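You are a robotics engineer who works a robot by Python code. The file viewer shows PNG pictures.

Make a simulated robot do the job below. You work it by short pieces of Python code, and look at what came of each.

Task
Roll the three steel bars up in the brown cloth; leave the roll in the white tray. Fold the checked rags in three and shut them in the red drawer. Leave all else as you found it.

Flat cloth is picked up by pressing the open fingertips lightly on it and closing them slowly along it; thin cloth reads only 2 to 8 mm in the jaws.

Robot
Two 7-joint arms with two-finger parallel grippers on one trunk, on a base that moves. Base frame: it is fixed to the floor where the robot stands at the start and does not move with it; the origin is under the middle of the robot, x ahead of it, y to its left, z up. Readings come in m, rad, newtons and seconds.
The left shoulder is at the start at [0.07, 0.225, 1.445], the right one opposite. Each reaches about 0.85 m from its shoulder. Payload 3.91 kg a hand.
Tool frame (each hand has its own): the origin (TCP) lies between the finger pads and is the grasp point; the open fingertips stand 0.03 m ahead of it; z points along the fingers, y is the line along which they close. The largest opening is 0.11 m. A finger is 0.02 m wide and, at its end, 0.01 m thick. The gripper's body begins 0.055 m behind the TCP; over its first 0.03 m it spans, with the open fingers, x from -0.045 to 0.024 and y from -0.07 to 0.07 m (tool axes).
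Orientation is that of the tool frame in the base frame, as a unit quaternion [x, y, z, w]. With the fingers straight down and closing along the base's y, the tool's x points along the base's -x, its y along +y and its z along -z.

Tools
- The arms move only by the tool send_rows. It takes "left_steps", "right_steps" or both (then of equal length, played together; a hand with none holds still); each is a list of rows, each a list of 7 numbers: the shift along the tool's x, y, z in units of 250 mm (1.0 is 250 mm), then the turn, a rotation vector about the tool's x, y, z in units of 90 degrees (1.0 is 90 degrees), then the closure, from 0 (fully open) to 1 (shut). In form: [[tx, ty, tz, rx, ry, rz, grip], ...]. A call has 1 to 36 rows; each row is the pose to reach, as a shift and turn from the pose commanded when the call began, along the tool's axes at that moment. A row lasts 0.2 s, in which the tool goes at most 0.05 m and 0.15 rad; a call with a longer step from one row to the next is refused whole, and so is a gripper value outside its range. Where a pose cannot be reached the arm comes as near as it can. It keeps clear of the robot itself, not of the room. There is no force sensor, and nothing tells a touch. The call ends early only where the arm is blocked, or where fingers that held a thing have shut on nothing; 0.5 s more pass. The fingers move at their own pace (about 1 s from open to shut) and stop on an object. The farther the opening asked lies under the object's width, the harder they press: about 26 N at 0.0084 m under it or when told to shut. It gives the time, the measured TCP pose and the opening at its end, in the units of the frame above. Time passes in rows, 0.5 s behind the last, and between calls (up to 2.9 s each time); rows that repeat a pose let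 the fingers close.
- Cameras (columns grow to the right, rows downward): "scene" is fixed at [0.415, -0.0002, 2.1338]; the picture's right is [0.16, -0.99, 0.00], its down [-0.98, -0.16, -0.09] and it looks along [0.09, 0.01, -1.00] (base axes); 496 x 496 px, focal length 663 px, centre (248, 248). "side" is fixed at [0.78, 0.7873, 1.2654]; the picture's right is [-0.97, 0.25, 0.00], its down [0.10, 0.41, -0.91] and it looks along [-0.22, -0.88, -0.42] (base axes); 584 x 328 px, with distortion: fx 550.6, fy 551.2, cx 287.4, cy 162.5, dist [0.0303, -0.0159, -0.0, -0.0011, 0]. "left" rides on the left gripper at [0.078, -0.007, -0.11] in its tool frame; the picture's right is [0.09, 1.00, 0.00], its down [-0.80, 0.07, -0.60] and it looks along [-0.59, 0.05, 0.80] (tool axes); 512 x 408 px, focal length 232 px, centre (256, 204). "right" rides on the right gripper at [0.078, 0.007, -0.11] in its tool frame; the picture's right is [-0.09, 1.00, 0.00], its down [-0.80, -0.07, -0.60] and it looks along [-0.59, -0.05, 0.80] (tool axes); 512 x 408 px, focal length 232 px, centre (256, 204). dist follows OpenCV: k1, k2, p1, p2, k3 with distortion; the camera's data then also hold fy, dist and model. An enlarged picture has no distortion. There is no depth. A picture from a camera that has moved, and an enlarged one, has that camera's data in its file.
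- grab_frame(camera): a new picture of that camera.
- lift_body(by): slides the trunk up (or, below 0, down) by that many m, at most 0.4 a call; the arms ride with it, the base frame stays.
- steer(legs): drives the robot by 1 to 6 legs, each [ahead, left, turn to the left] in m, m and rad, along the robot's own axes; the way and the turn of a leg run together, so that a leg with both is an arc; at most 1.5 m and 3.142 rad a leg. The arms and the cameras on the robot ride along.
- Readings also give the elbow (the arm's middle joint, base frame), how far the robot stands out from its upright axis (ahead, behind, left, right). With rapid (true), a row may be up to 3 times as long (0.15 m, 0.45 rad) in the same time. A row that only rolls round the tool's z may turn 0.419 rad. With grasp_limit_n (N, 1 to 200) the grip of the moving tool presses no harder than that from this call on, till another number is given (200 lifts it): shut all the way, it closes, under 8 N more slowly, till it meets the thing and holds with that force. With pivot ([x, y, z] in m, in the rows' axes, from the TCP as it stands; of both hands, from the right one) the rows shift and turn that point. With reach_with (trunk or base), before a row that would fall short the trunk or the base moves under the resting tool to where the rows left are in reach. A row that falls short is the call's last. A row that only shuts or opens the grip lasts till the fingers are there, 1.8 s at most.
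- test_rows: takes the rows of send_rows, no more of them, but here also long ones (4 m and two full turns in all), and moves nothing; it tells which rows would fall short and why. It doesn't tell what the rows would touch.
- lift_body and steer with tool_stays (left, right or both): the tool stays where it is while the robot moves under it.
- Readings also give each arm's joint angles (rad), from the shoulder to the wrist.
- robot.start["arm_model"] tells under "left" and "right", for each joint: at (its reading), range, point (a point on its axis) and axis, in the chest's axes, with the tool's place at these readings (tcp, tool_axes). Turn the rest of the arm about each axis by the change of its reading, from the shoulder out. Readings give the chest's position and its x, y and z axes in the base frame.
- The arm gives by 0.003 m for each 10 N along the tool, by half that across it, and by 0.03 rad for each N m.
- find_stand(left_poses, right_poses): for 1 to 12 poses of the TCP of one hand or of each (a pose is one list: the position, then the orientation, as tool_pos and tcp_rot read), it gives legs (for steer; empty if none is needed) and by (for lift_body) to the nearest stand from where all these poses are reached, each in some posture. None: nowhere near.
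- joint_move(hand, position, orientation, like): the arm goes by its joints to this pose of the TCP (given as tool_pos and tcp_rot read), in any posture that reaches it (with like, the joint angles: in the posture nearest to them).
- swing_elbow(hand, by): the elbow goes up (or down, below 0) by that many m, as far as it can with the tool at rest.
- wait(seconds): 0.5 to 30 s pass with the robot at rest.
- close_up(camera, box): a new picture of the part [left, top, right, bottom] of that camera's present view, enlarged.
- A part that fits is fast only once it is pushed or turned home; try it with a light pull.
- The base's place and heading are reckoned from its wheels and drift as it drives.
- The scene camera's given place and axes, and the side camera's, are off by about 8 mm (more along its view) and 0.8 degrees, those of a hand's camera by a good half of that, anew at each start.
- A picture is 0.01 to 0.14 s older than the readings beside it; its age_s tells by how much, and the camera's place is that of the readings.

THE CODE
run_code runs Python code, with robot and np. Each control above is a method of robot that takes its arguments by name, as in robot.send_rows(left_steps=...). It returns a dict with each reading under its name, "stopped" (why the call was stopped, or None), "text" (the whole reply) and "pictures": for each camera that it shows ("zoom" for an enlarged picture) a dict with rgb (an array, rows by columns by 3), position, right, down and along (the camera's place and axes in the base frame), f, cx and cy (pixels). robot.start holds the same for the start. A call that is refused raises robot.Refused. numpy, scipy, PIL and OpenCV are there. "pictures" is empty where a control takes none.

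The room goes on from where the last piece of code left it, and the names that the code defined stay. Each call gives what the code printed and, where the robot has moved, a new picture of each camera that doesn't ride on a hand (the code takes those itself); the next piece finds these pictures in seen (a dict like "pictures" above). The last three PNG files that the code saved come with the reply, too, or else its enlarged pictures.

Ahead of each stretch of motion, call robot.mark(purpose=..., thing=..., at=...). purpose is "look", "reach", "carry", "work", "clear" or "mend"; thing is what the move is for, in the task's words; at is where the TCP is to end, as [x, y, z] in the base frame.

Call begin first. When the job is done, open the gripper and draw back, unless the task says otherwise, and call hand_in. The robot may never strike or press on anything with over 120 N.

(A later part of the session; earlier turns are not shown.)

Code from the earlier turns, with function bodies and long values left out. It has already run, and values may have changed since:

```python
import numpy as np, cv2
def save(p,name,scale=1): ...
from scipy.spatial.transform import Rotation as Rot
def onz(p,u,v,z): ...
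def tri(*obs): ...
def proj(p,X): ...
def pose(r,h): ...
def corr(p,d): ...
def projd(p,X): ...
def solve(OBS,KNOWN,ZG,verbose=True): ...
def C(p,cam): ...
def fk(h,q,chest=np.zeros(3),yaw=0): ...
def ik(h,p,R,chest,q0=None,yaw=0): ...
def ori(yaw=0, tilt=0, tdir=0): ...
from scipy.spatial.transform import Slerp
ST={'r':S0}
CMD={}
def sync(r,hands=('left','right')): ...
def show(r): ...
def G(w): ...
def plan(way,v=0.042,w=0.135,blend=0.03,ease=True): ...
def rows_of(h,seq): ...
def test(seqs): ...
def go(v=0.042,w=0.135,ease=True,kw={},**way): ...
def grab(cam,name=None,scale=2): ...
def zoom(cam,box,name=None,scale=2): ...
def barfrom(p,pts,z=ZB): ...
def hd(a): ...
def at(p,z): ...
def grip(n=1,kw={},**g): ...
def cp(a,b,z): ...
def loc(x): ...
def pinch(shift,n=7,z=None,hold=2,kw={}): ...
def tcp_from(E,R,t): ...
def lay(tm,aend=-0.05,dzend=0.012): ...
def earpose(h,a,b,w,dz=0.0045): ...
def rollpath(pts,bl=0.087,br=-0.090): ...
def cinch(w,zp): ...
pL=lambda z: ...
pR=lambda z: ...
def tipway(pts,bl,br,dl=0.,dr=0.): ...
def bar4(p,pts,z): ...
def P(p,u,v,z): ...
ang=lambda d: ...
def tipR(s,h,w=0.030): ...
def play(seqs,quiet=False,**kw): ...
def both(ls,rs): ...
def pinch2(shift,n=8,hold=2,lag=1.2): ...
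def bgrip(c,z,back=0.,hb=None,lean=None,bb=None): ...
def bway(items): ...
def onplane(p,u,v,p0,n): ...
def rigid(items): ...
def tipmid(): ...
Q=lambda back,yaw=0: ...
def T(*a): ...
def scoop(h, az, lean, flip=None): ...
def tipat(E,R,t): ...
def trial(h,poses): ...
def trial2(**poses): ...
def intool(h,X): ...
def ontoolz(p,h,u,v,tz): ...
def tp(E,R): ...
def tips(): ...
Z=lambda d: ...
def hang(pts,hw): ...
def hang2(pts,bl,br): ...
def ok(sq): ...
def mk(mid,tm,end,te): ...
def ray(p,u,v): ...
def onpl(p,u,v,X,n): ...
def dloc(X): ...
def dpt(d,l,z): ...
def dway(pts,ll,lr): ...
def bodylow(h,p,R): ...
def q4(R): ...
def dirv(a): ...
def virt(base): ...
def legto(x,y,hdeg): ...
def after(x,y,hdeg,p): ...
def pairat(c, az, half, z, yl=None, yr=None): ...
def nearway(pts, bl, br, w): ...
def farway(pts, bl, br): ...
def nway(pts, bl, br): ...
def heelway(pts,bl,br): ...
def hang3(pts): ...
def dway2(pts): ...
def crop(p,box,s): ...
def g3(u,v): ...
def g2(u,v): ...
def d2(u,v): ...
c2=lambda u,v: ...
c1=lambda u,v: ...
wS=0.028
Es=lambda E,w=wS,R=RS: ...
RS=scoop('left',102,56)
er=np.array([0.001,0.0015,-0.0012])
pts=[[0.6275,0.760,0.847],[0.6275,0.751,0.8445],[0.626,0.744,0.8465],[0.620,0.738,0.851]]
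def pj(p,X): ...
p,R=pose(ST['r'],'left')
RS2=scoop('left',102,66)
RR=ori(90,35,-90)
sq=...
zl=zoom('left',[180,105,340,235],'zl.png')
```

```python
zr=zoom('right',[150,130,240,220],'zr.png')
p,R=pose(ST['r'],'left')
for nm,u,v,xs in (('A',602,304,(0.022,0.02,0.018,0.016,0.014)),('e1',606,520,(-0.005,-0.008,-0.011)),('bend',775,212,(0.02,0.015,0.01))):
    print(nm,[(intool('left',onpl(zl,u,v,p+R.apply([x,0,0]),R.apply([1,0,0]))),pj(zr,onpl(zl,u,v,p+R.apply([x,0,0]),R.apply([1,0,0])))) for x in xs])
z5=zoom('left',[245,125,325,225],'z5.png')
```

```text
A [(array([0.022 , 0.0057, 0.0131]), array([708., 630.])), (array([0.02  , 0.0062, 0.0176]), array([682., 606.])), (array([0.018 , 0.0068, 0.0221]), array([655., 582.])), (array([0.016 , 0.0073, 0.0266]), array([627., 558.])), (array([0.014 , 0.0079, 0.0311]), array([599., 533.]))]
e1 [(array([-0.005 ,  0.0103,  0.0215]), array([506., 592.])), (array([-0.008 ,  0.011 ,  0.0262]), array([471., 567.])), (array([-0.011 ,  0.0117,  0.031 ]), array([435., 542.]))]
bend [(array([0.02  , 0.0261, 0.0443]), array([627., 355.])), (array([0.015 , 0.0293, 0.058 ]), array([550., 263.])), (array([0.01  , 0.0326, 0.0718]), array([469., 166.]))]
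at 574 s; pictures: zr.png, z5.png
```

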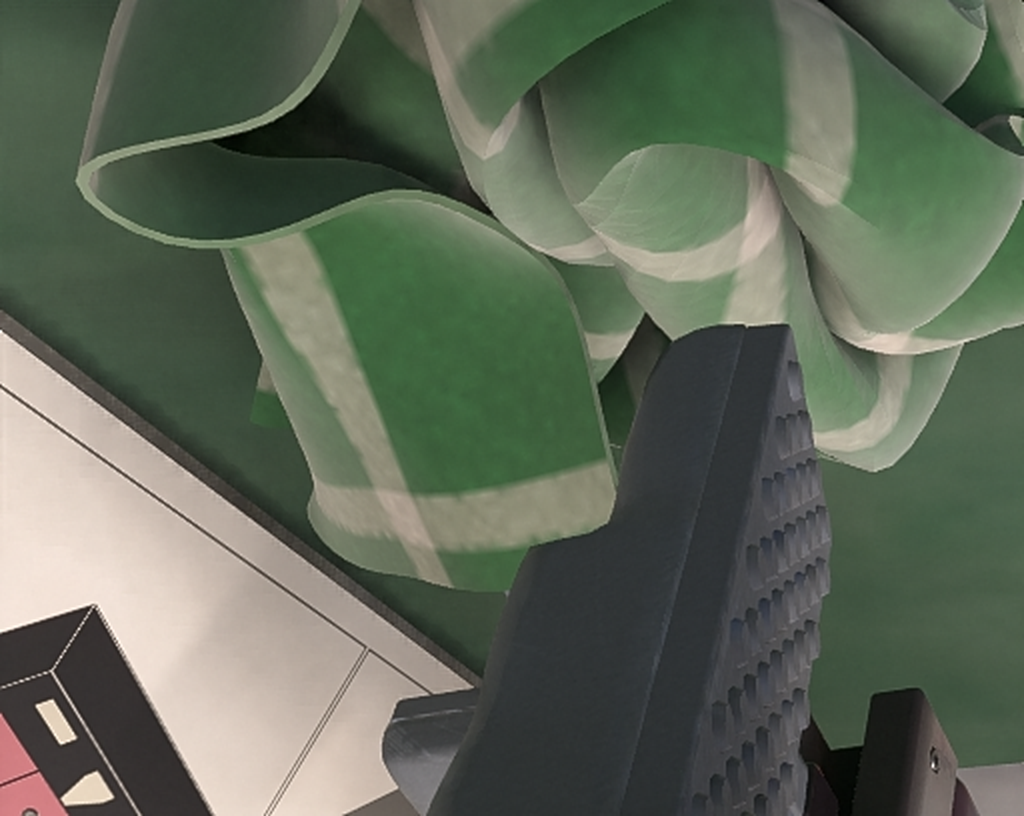

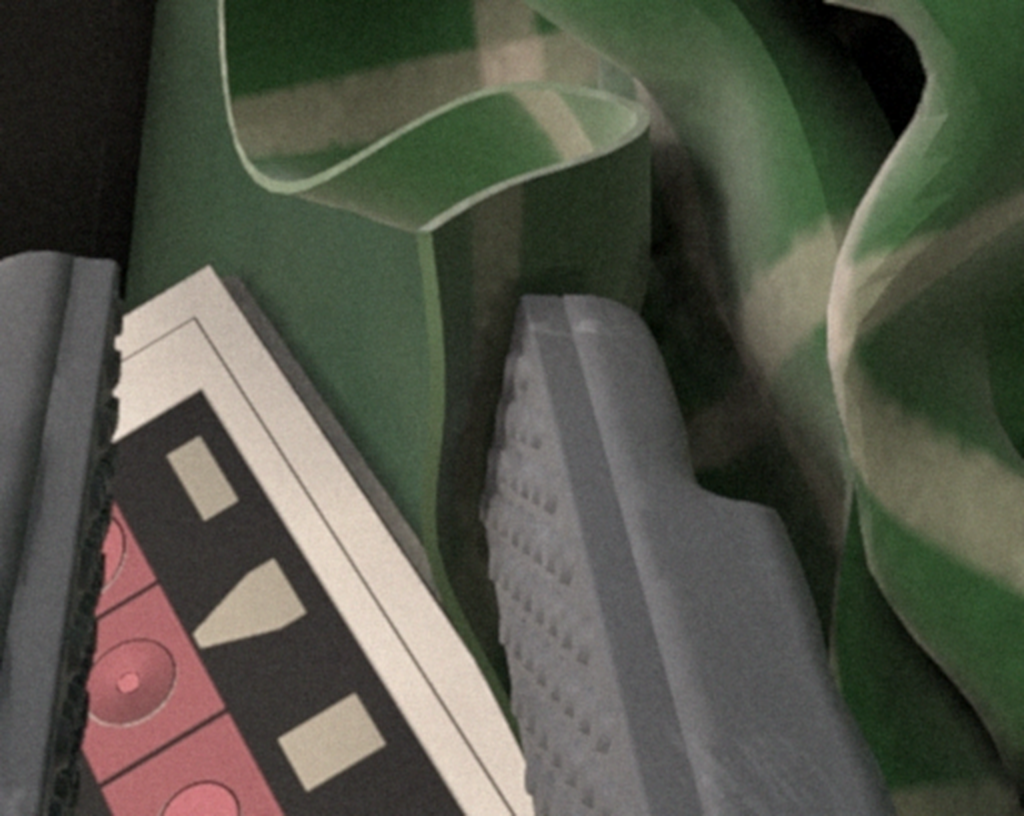

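```python
robot.mark(purpose='reach',thing='green checked rag',at=(CMD['left'][0]+RS2.apply([0,0.012,0.003])).round(3).tolist())
r=pinch2({'left':RS2.apply([0,0.012,0.003])},n=6,hold=2,lag=0.8)
zl=zoom('left',[180,105,340,235],'zl.png'); zr=zoom('right',[150,130,240,220],'zr.png')
```

```text
stopped: None t 576.9 base [0.0029, 0.6629, -0.004] chest [0.0114, 0.6649, 1.3759]
left [0.6143 0.7493 0.8822] err [0.0003 0.001  0.0004] rot [0.1 0.  0. ] w 0.0019 q [ 0.92  0.22 -1.47  0.3  -0.58  0.98  1.97]
right [0.5398 0.6003 0.9355] err [-0.0002  0.0003  0.0005] rot [-0.3 -0.2 -0. ] w 0.0394 q [ 1.06  0.55 -1.45  1.22 -0.93  0.17  0.56]
at 577 s; pictures: scene, side, zl.png, zr.png
```

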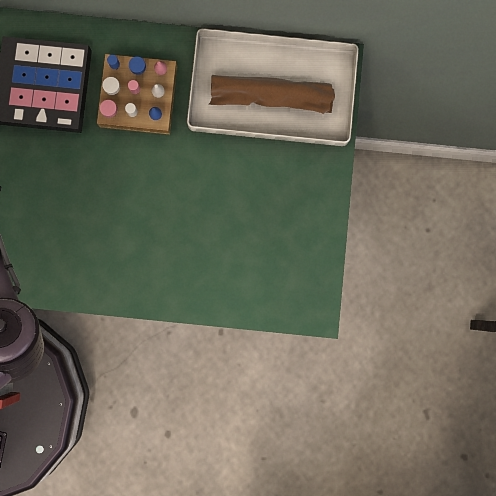

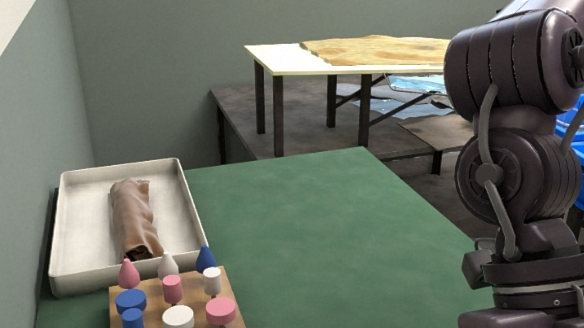

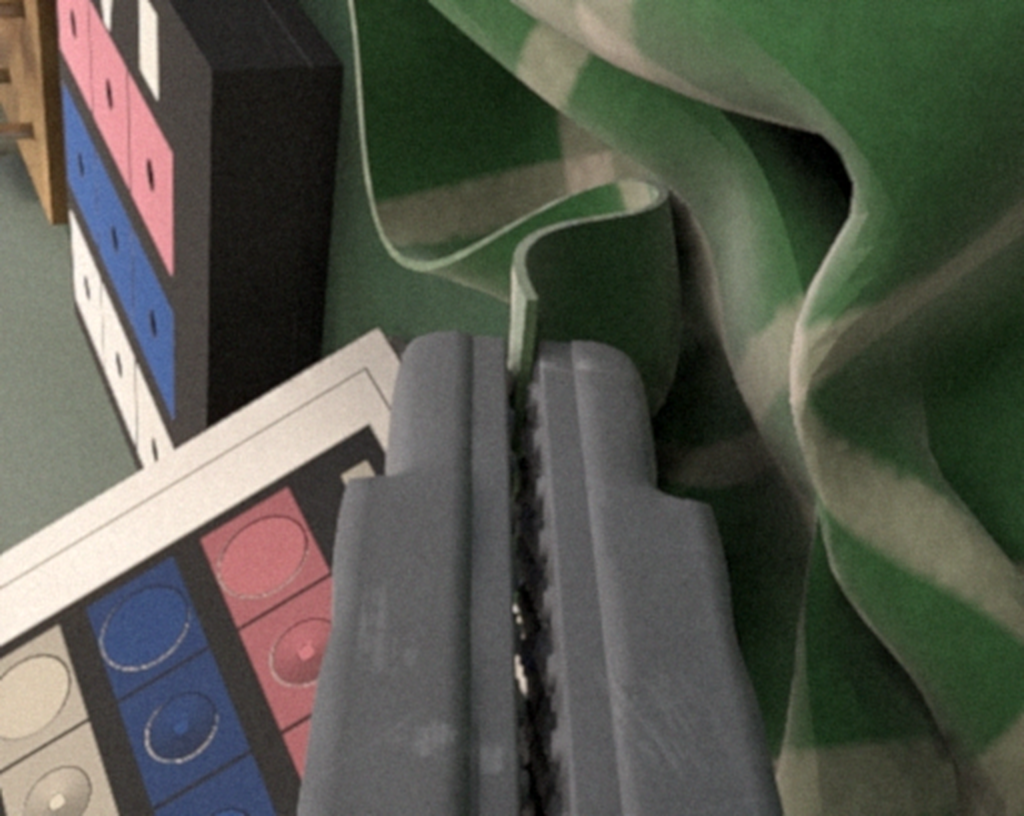

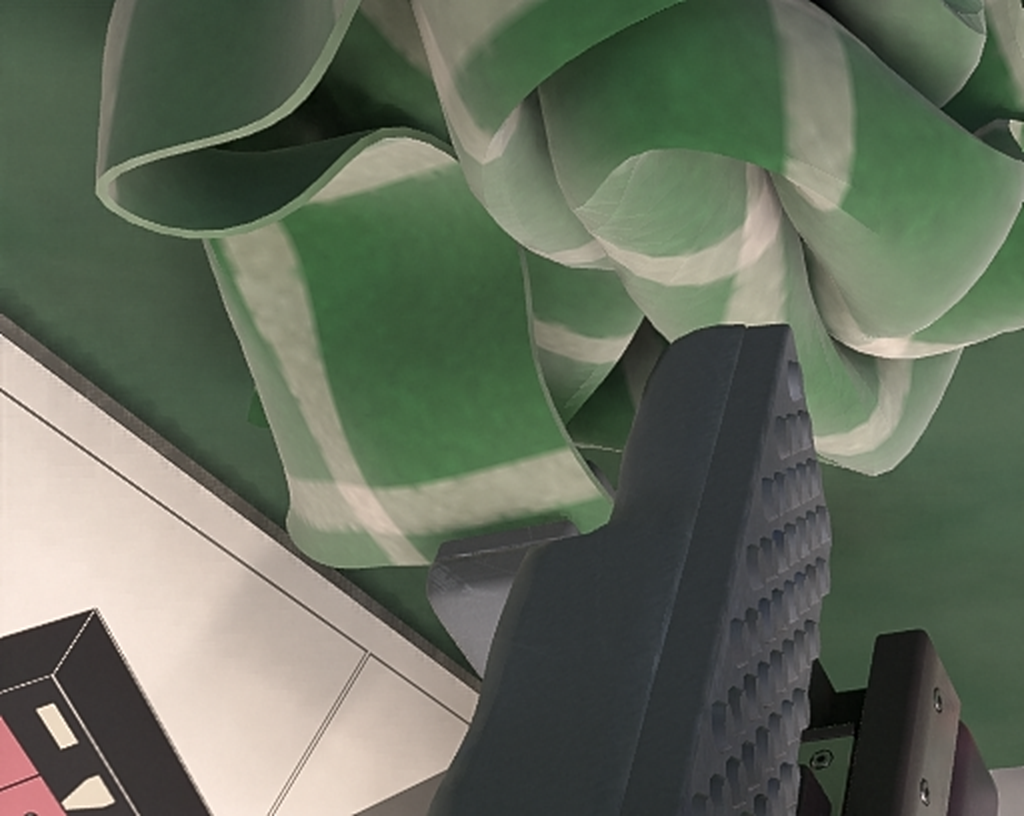

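```python
z5=zoom('left',[245,130,295,190],'z5.png'); z6=zoom('right',[172,168,212,200],'z6.png')
p,R=pose(ST['r'],'left')
for x in (0.01,-0.01): print('tip',x,pj(z6,p+R.apply([x,-0.001,0.03])),pj(z5,p+R.apply([x,-0.001,0.03])))
n=R.apply([0,1,0])
for nm,u,v in (('tipL',441,546),('tipR',566,519),('stripe out',440,529),('stripe out',560,503),('edge',420,567),('edge',380,566),('long out',607,492)):
    print(nm,intool('left',onpl(zr,u,v,p-0.001*n,n)))
```

```text
tip 0.01 [760. 479.] [368. 397.]
tip -0.01 [377. 545.] [329. 765.]
tipL [-0.0101 -0.001   0.0286]
tipR [ 0.0088 -0.001   0.0295]
stripe out [-0.0087 -0.001   0.0315]
stripe out [ 0.0093 -0.001   0.0323]
edge [-0.0149 -0.001   0.0256]
edge [-0.0203 -0.001   0.027 ]
long out [ 0.0163 -0.001   0.0328]
at 577 s; pictures: z5.png, z6.png
```

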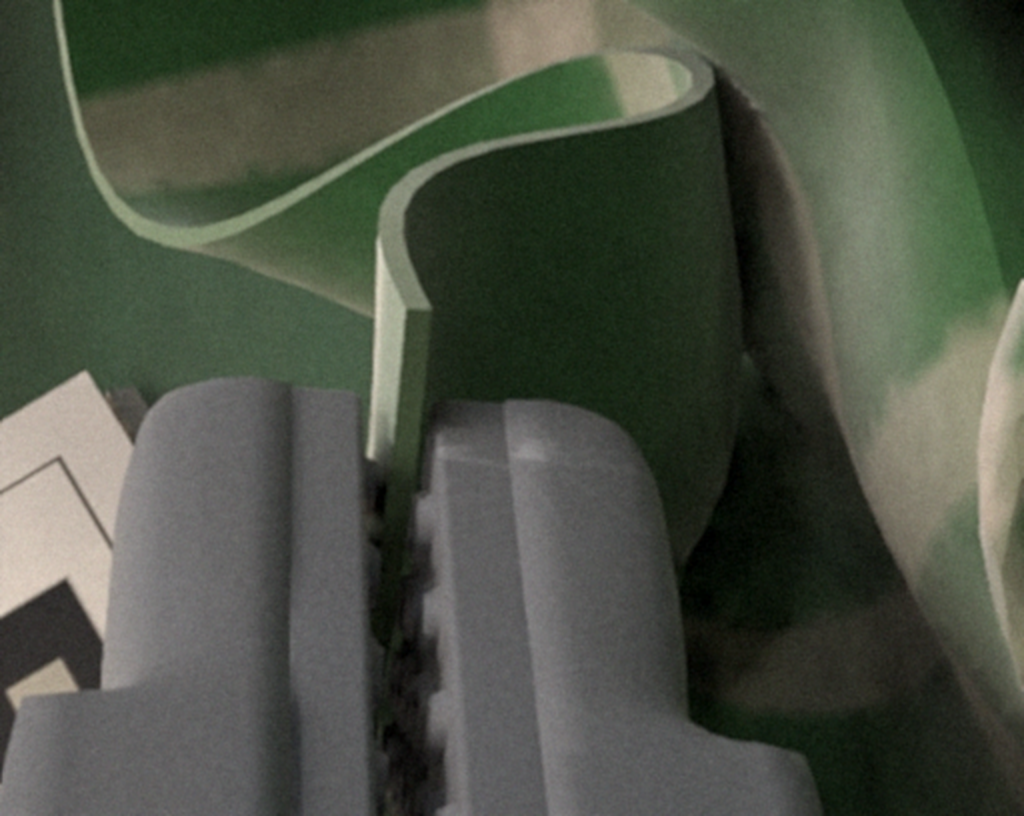

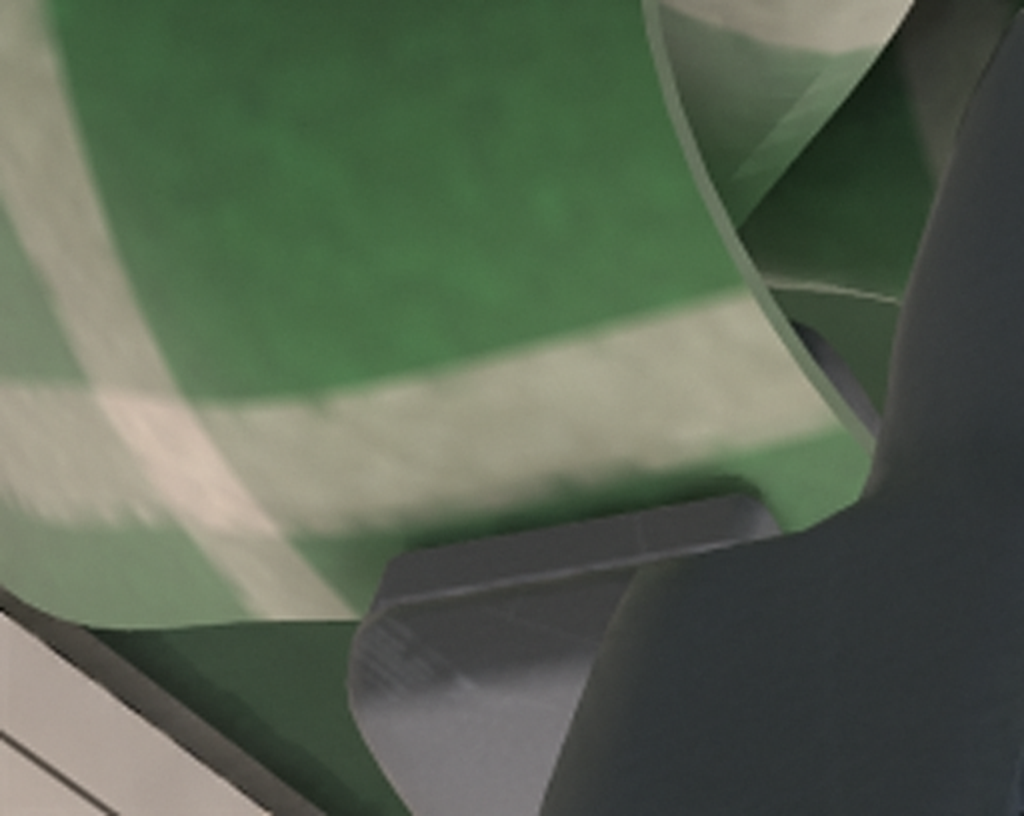

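```python
print(tips())
RS3=scoop('left',102,50)
sq=plan({'left':[(tp([0.616,0.730,0.878],RS3),RS3,None)]},v=0.012,w=0.09)
print(ok(sq))
robot.mark(purpose='mend',thing='green checked rag',at=sq['left'][-1][0].round(3).tolist())
r=play(sq)
zl=zoom('left',[180,105,340,235],'zl.png'); zr=zoom('right',[150,130,240,220],'zr.png')
```

```text
{'left': array([0.6197, 0.7215, 0.8696]), 'right': array([0.54  , 0.6172, 0.9104])}
ok 5
stopped: None t 579.1 base [0.0029, 0.6629, -0.004] chest [0.0115, 0.6649, 1.3759]
left [0.6109 0.7525 0.8972] err [-0.0003  0.     -0.0001] rot [-0.1 -0.1  0.1] w 0.0019 q [ 0.93  0.4  -1.27  0.72 -0.82  0.44  1.93]
right [0.5399 0.6004 0.9355] err [-0.0001  0.0004  0.0005] rot [-0.3 -0.2 -0. ] w 0.0394 q [ 1.06  0.55 -1.45  1.22 -0.93  0.17  0.56]
at 579 s; pictures: scene, side, zl.png, zr.png
```

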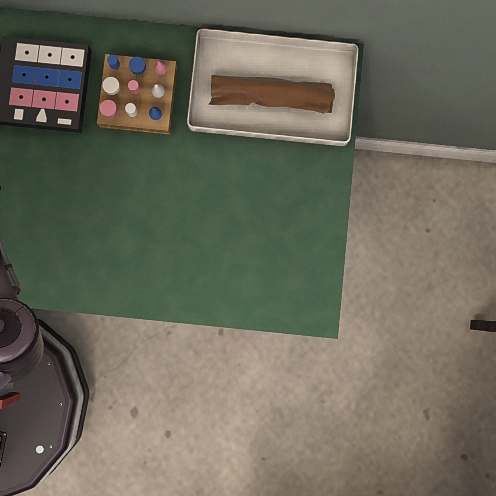

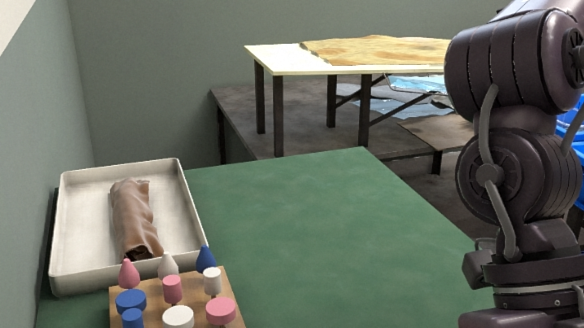

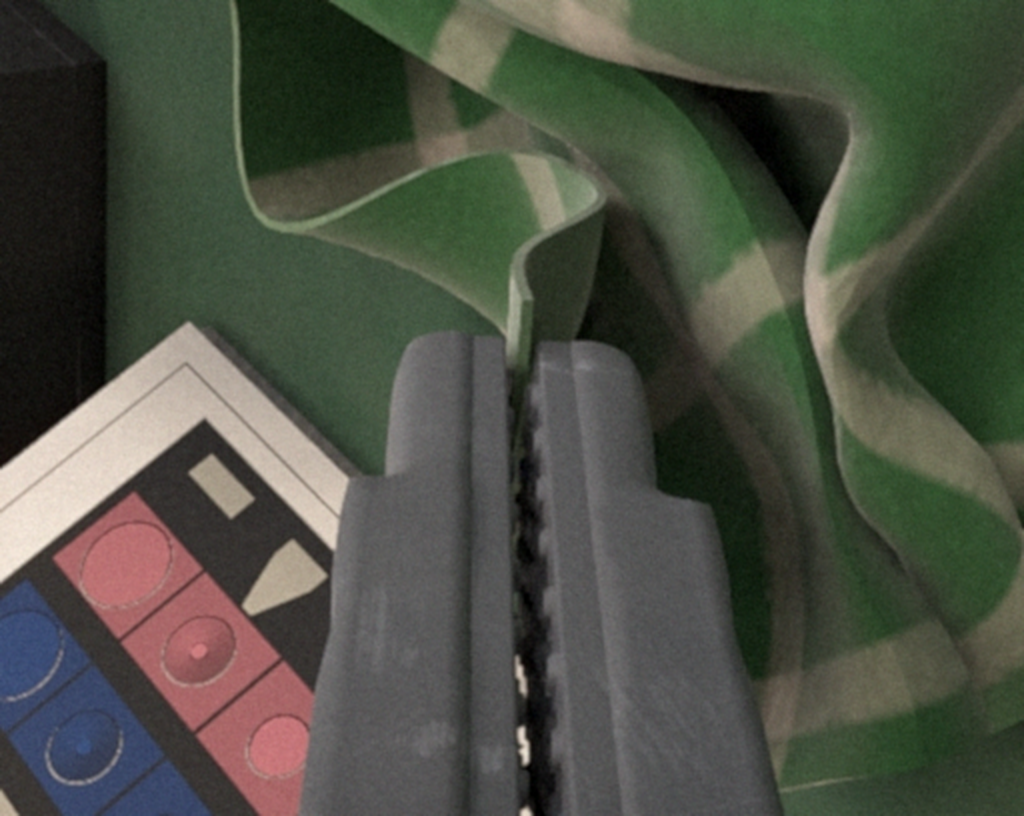

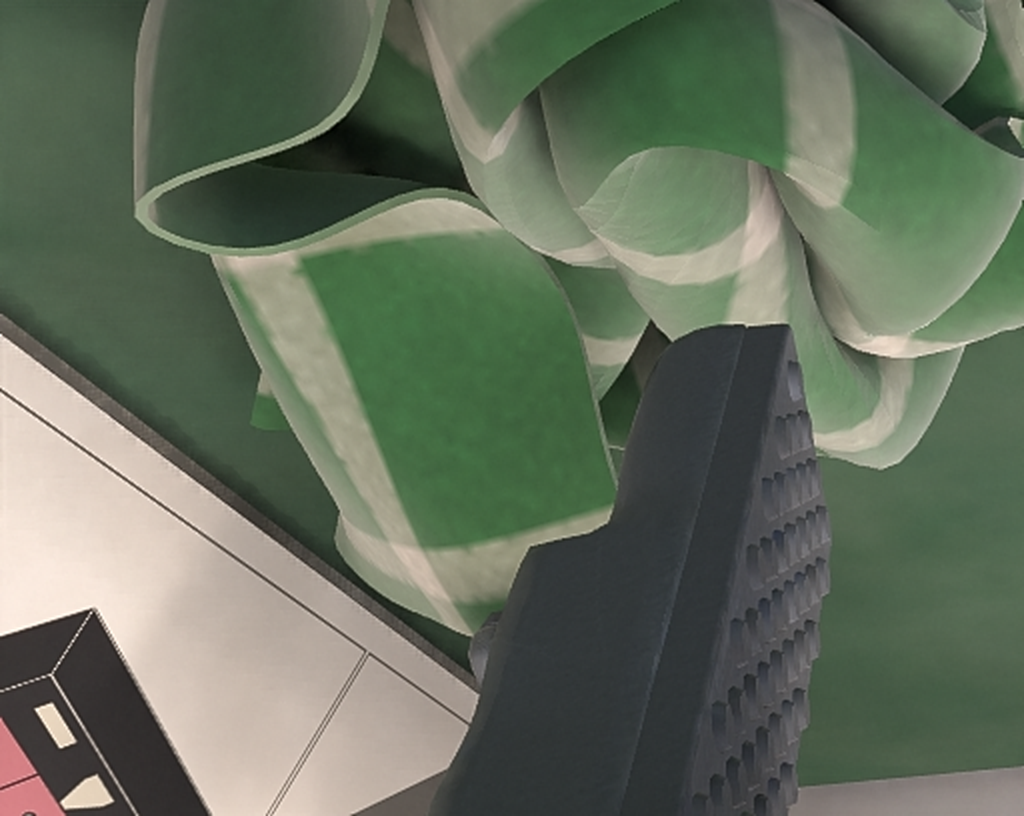

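```python
p0,R0=CMD['left']
sq={'left':[(p0+R0.apply(t),R0,G(w)) for t,w in (([0,0,0.0005],0.014),([0,-0.001,0.002],0.014),([0,-0.003,0.004],0.014),([0,-0.003,0.007],0.014),([0,-0.002,0.010],0.014),([0,-0.0015,0.012],0.014))]}
robot.mark(purpose='mend',thing='green checked rag',at=sq['left'][-1][0].round(3).tolist())
r=play(sq)
zl=zoom('left',[180,105,340,235],'zl.png'); zr=zoom('right',[150,130,240,220],'zr.png')
```

```text
stopped: None t 581.0 base [0.0029, 0.6629, -0.004] chest [0.0115, 0.6649, 1.3759]
left [0.6139 0.7427 0.8917] err [0.0006 0.0002 0.001 ] rot [-0.2 -0.1  0.1] w 0.0138 q [ 0.94  0.35 -1.29  0.66 -0.81  0.46  1.92]
right [0.5399 0.6004 0.9355] err [-0.0001  0.0004  0.0005] rot [-0.3 -0.2 -0. ] w 0.0394 q [ 1.06  0.55 -1.45  1.22 -0.93  0.17  0.56]
at 581 s; pictures: scene, side, zl.png, zr.png
```

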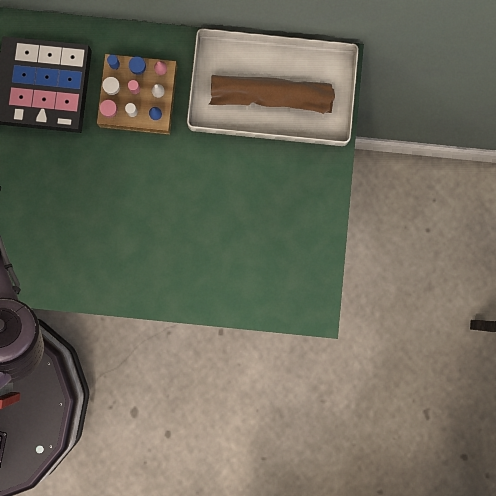

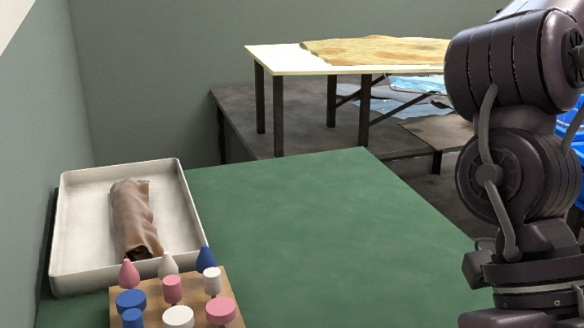

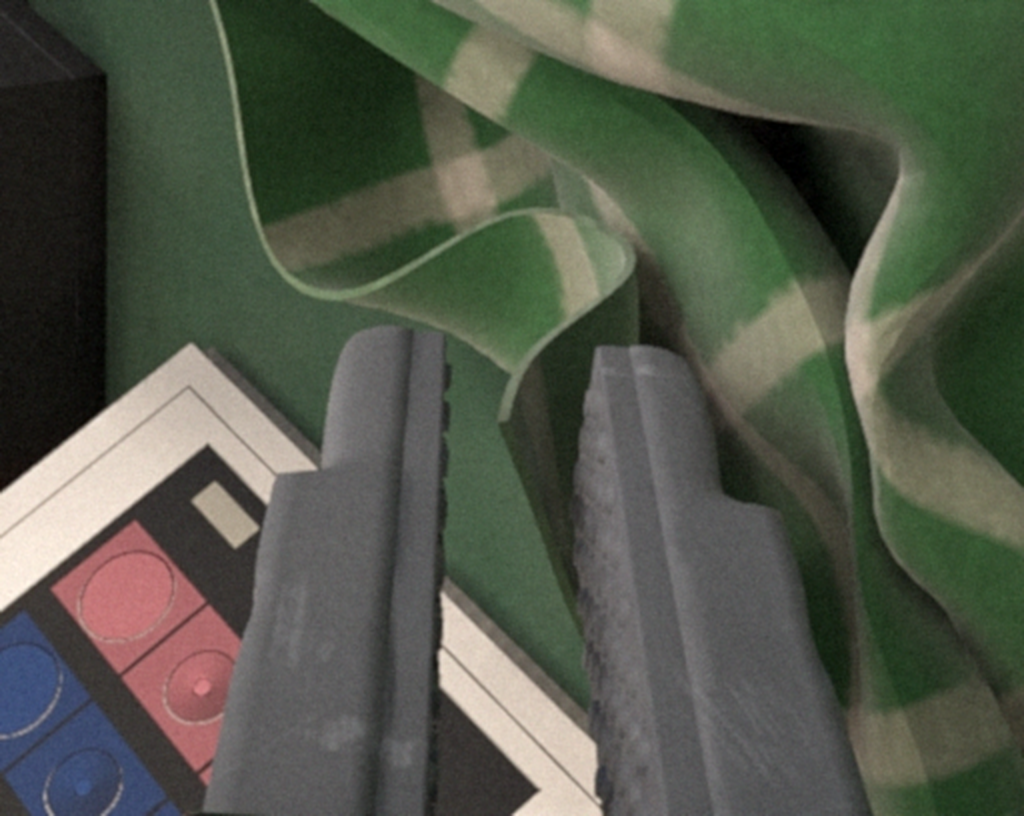

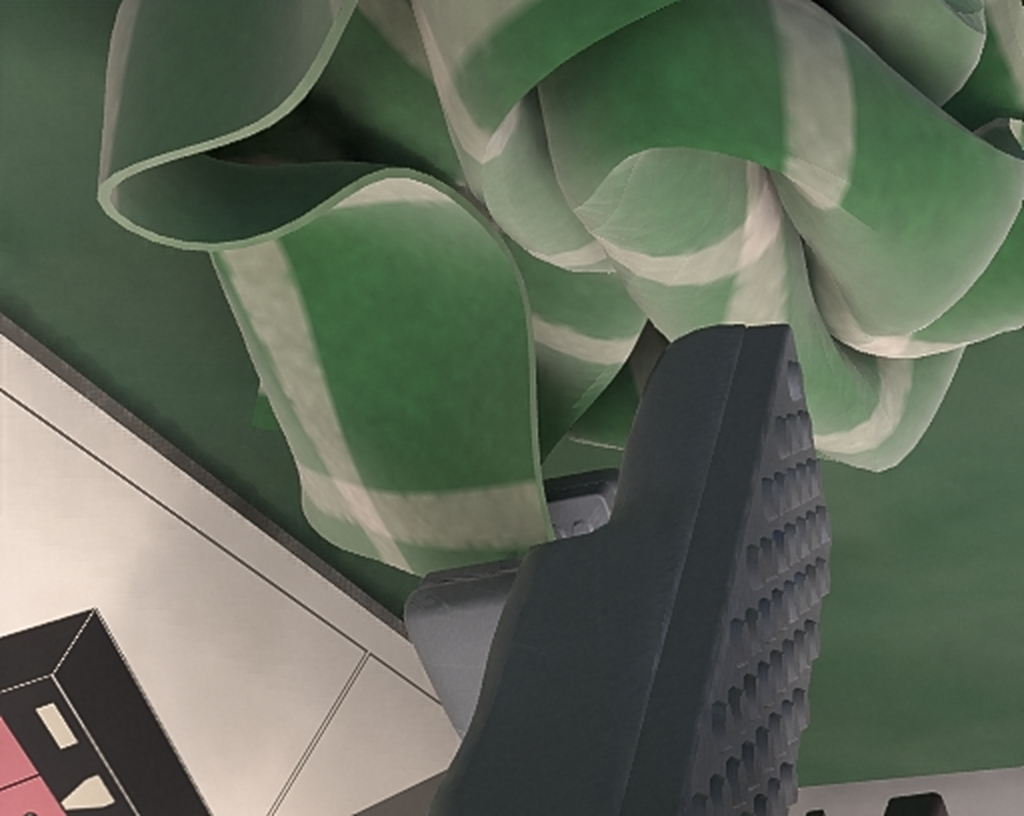

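```python
z5=zoom('left',[245,135,305,215],'z5.png')
for nm,a,b in (('in',(530,358),(541,480)),('out',(513,385),(553,540))):
    X,res=T((zl,)+a,(zr,)+b); print(nm,X,res,intool('left',X))
p,R=pose(ST['r'],'left')
print('tip check',intool('left',T((zl,596,347),(zr,617,469))[0]))
for zz in (0.025,0.02,0.015): print('A',intool('left',onpl(zl,503,420,p+R.apply([0,0,zz]),R.apply([0,0,1]))))
for nm,u,v in (('X edge',410,572),('X edge2',385,563)):
    for yy in (0.003,0.006): print(nm,intool('left',onpl(zr,u,v,p+R.apply([0,yy,0]),R.apply([0,1,0]))))
```

```text
in [0.6136 0.7162 0.8676] [0.0003, 0.0003] [0.0059 0.002  0.0353]
out [0.6127 0.7203 0.874 ] [0.0002, 0.0002] [ 0.0059 -0.0003  0.028 ]
tip check [0.0112 0.0089 0.0311]
A [ 0.0036 -0.001   0.025 ]
A [ 0.0063 -0.0013  0.02  ]
A [ 0.0091 -0.0016  0.015 ]
X edge [-0.0181  0.003   0.0253]
X edge [-0.0201  0.006   0.024 ]
X edge2 [-0.021   0.003   0.0273]
X edge2 [-0.023   0.006   0.0259]
at 581 s; pictures: z5.png
```

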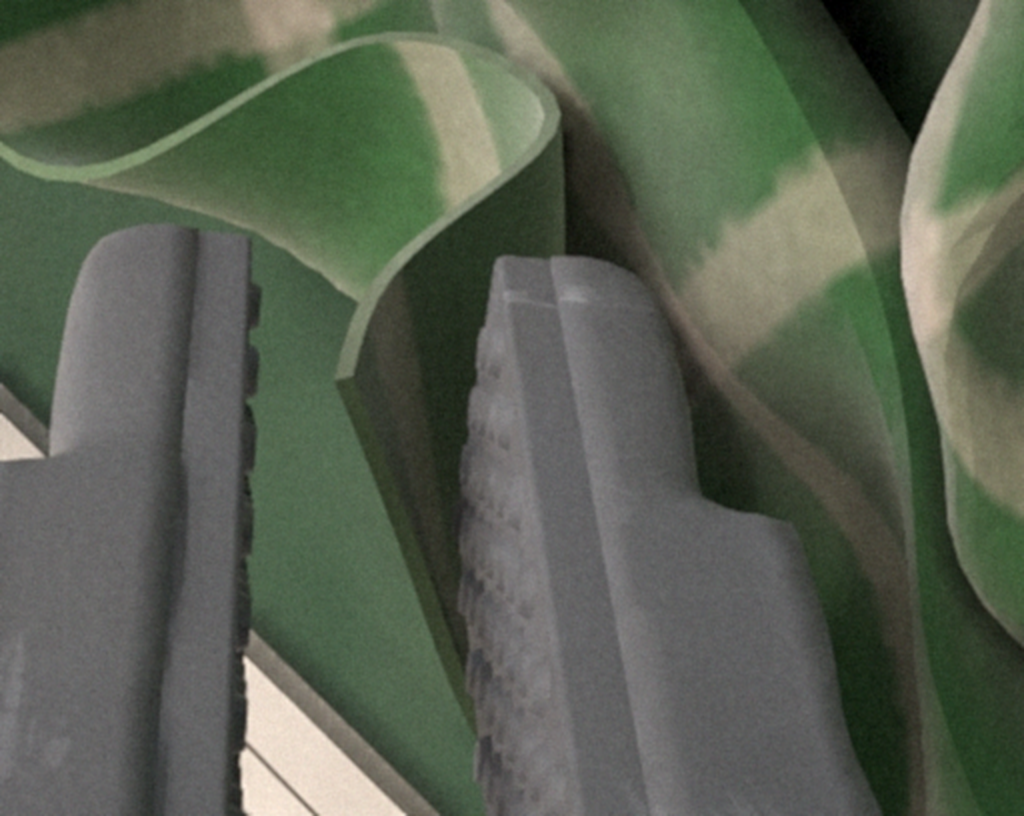

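```python
p0,R0=CMD['left']
sq={'left':[(p0+R0.apply(t),R0,g) for t,g in (([-0.001,0.001,0.001],G(0.014)),([-0.003,0.002,0.002],G(0.014)),([-0.005,0.002,0.003],G(0.010)),([-0.005,0.002,0.0035],G(0.005)),([-0.005,0.002,0.0035],1.0),([-0.005,0.002,0.0035],1.0))]}
robot.mark(purpose='mend',thing='green checked rag',at=sq['left'][-1][0].round(3).tolist())
r=play(sq)
zl=zoom('left',[180,105,340,235],'zl.png'); z6=zoom('right',[172,168,212,200],'z6.png')
```

```text
stopped: None t 582.8 base [0.0029, 0.6629, -0.004] chest [0.0114, 0.665, 1.3759]
left [0.6186 0.7429 0.8873] err [0.0001 0.0007 0.0004] rot [-0.1  0.1 -0. ] w 0.0019 q [ 0.96  0.31 -1.32  0.57 -0.81  0.5   1.91]
right [0.5398 0.6004 0.9356] err [-0.0002  0.0004  0.0006] rot [-0.3 -0.2 -0. ] w 0.0394 q [ 1.06  0.55 -1.45  1.22 -0.93  0.17  0.56]
at 583 s; pictures: scene, side, zl.png, z6.png
```

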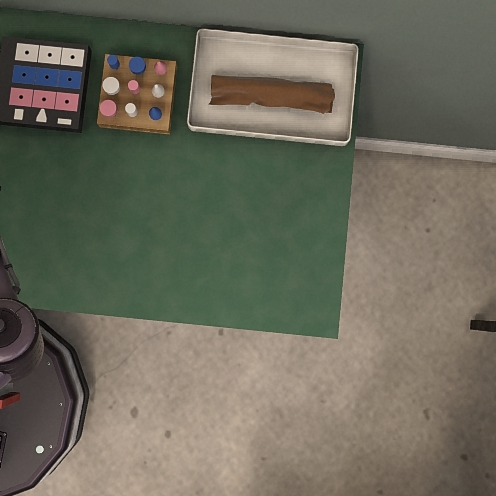

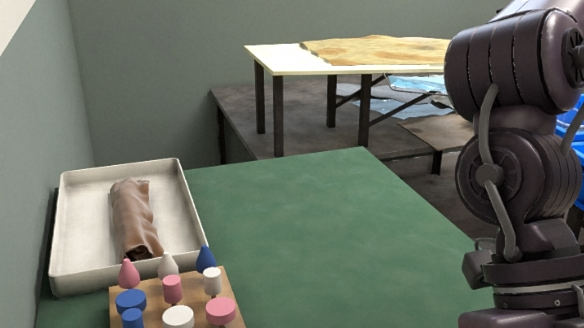

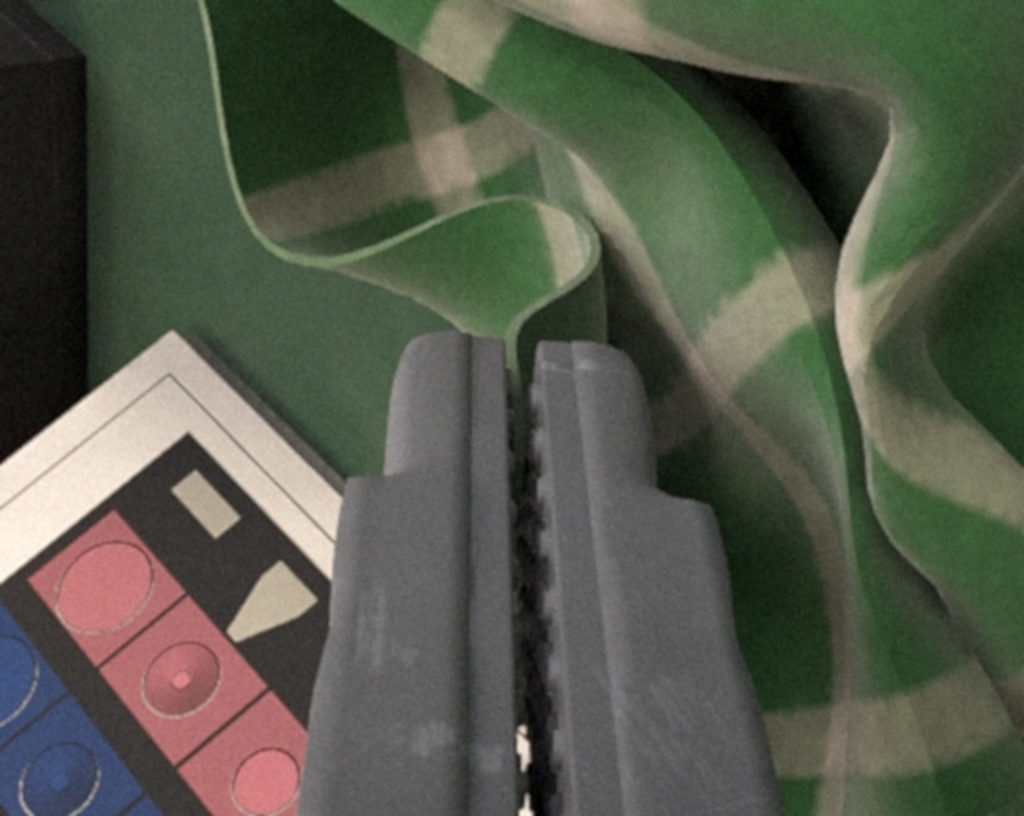

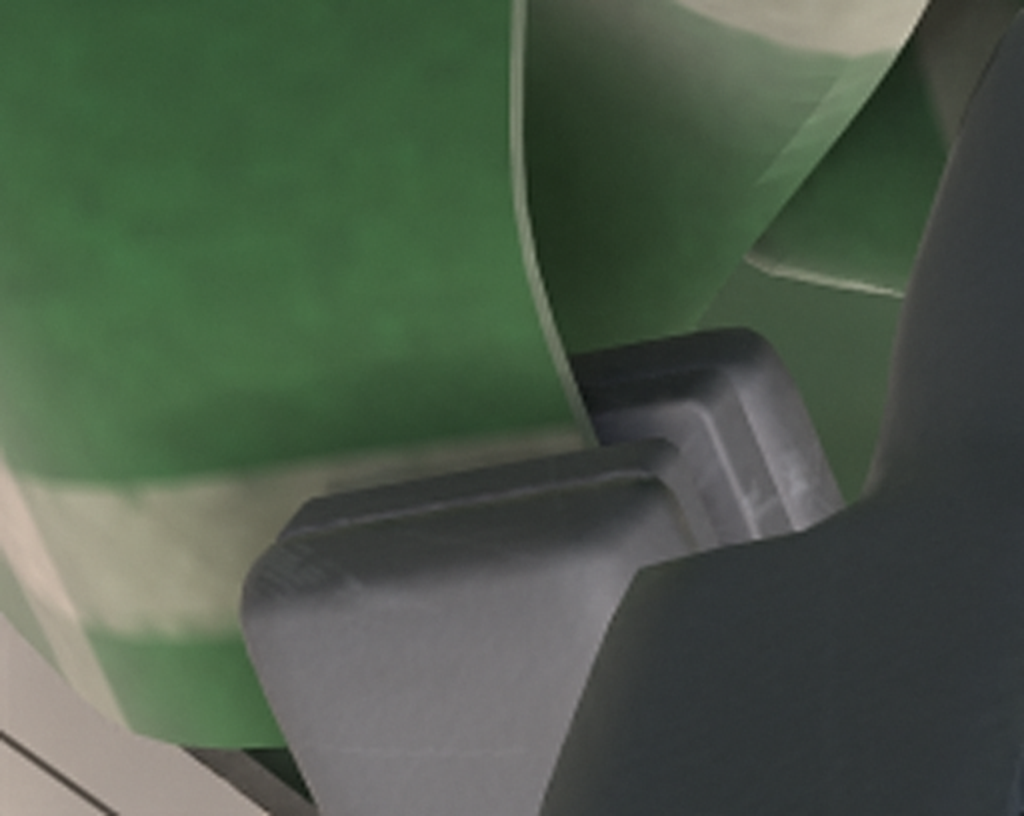

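```python
RV=ori(-90,0,0); RW=ori(90,78,-90)
sl=Slerp([0,1],Rot.concatenate([CMD['left'][1],RV]))
sq=plan({'left':[(tp([0.595,0.725,0.96],sl(0.25)),sl(0.25),None),(tp([0.545,0.715,1.09],sl(0.62)),sl(0.62),None),(tp([0.480,0.705,1.205],RV),RV,None)],
         'right':[([0.52,0.555,0.945],ori(90,50,-90),None),([0.495,0.545,0.955],ori(90,66,-90),None),([0.480,0.555,0.960],RW,G(0.045))]},v=0.032)
print(ok(sq))
for p,R,g in sq['right'][::3]+sq['right'][-1:]:
    print(p.round(3),'cam',(p+R.apply([0.078+0.02,0,-0.11])).round(3),'wrist',(p+R.apply([0,0,-0.25])).round(3))
```

```text
ok 17
[0.538 0.597 0.936] cam [0.538 0.453 0.967] wrist [0.538 0.449 1.138]
[0.524 0.564 0.943] cam [0.524 0.417 0.946] wrist [0.524 0.381 1.113]
[0.51  0.551 0.949] cam [0.51  0.405 0.928] wrist [0.51  0.342 1.087]
[0.497 0.546 0.954] cam [0.497 0.405 0.912] wrist [0.497 0.319 1.06 ]
[0.488 0.55  0.957] cam [0.488 0.414 0.899] wrist [0.488 0.312 1.036]
[0.481 0.554 0.96 ] cam [0.481 0.426 0.888] wrist [0.481 0.311 1.014]
[0.48  0.555 0.96 ] cam [0.48  0.427 0.887] wrist [0.48  0.31  1.012]
at 583 s; pictures: scene, side
```

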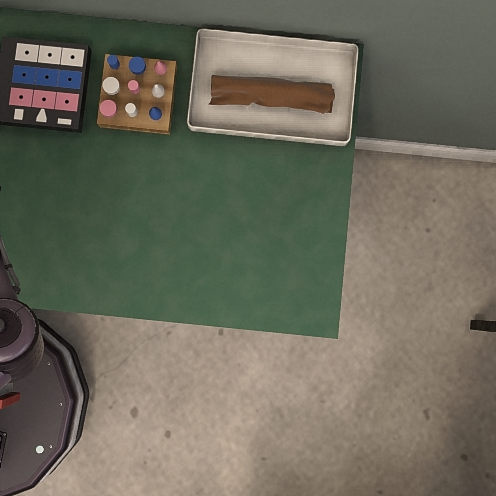

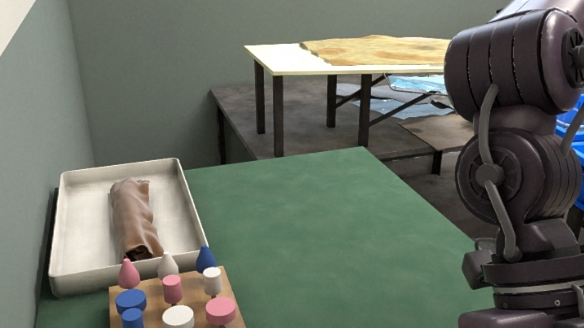

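```python
robot.mark(purpose='carry',thing='green checked rag',at=sq['left'][-1][0].round(3).tolist())
r=play(sq)
pl=grab('left','l.png'); pr=grab('right','r.png')
```

```text
stopped: None t 587.6 base [0.0029, 0.6629, -0.004] chest [0.0105, 0.6637, 1.3755]
left [0.48   0.7064 1.2348] err [-0.      0.0014 -0.0002] rot [-0.   0.2  0. ] w 0.0019 q [ 2.25  0.26 -2.04  1.69 -1.23  0.62  1.38]
right [0.4797 0.5554 0.9603] err [-0.0003  0.0004  0.0003] rot [0.2 0.1 0.1] w 0.0456 q [ 0.71  0.77 -1.25  1.22 -0.68  0.91  0.33]
at 589 s; pictures: scene, side, l.png, r.png
```

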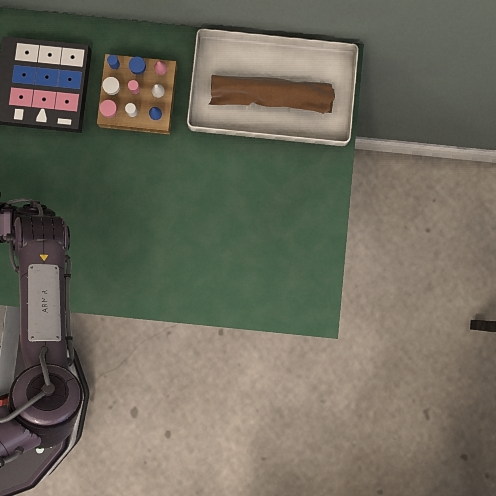

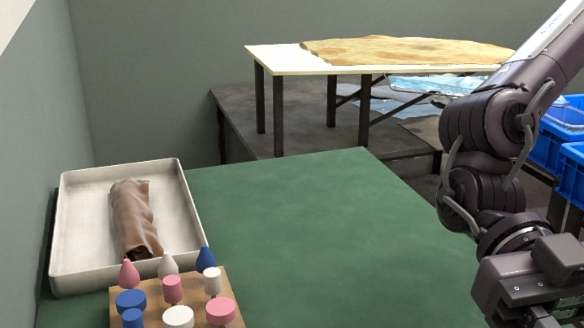

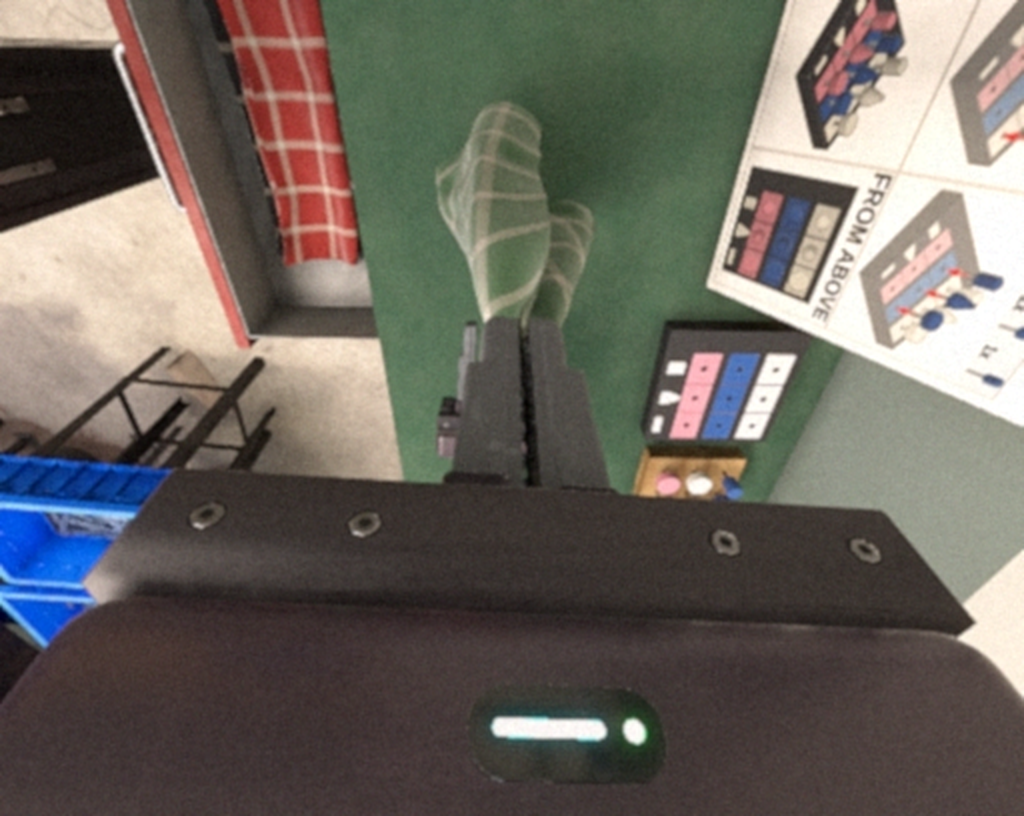

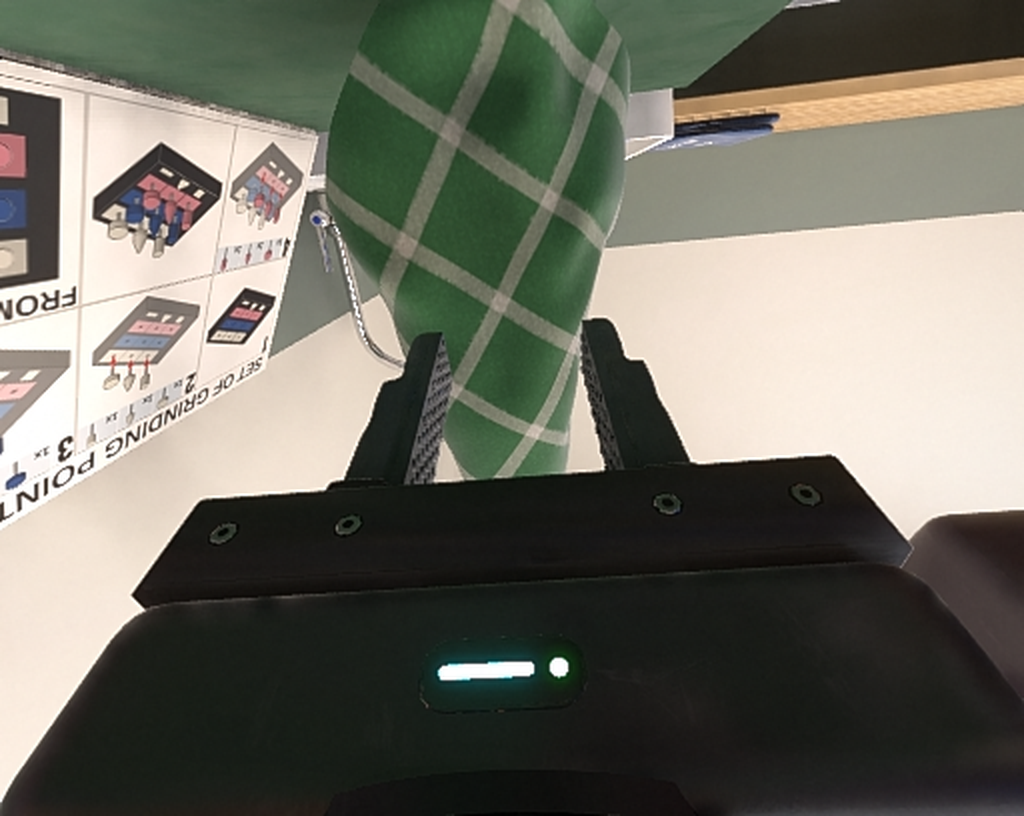

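```python
zl=zoom('left',[190,40,340,175],'zl.png'); zr=zoom('right',[130,0,350,250],'zr.png')
```

```text
at 591 s; pictures: zl.png, zr.png
```

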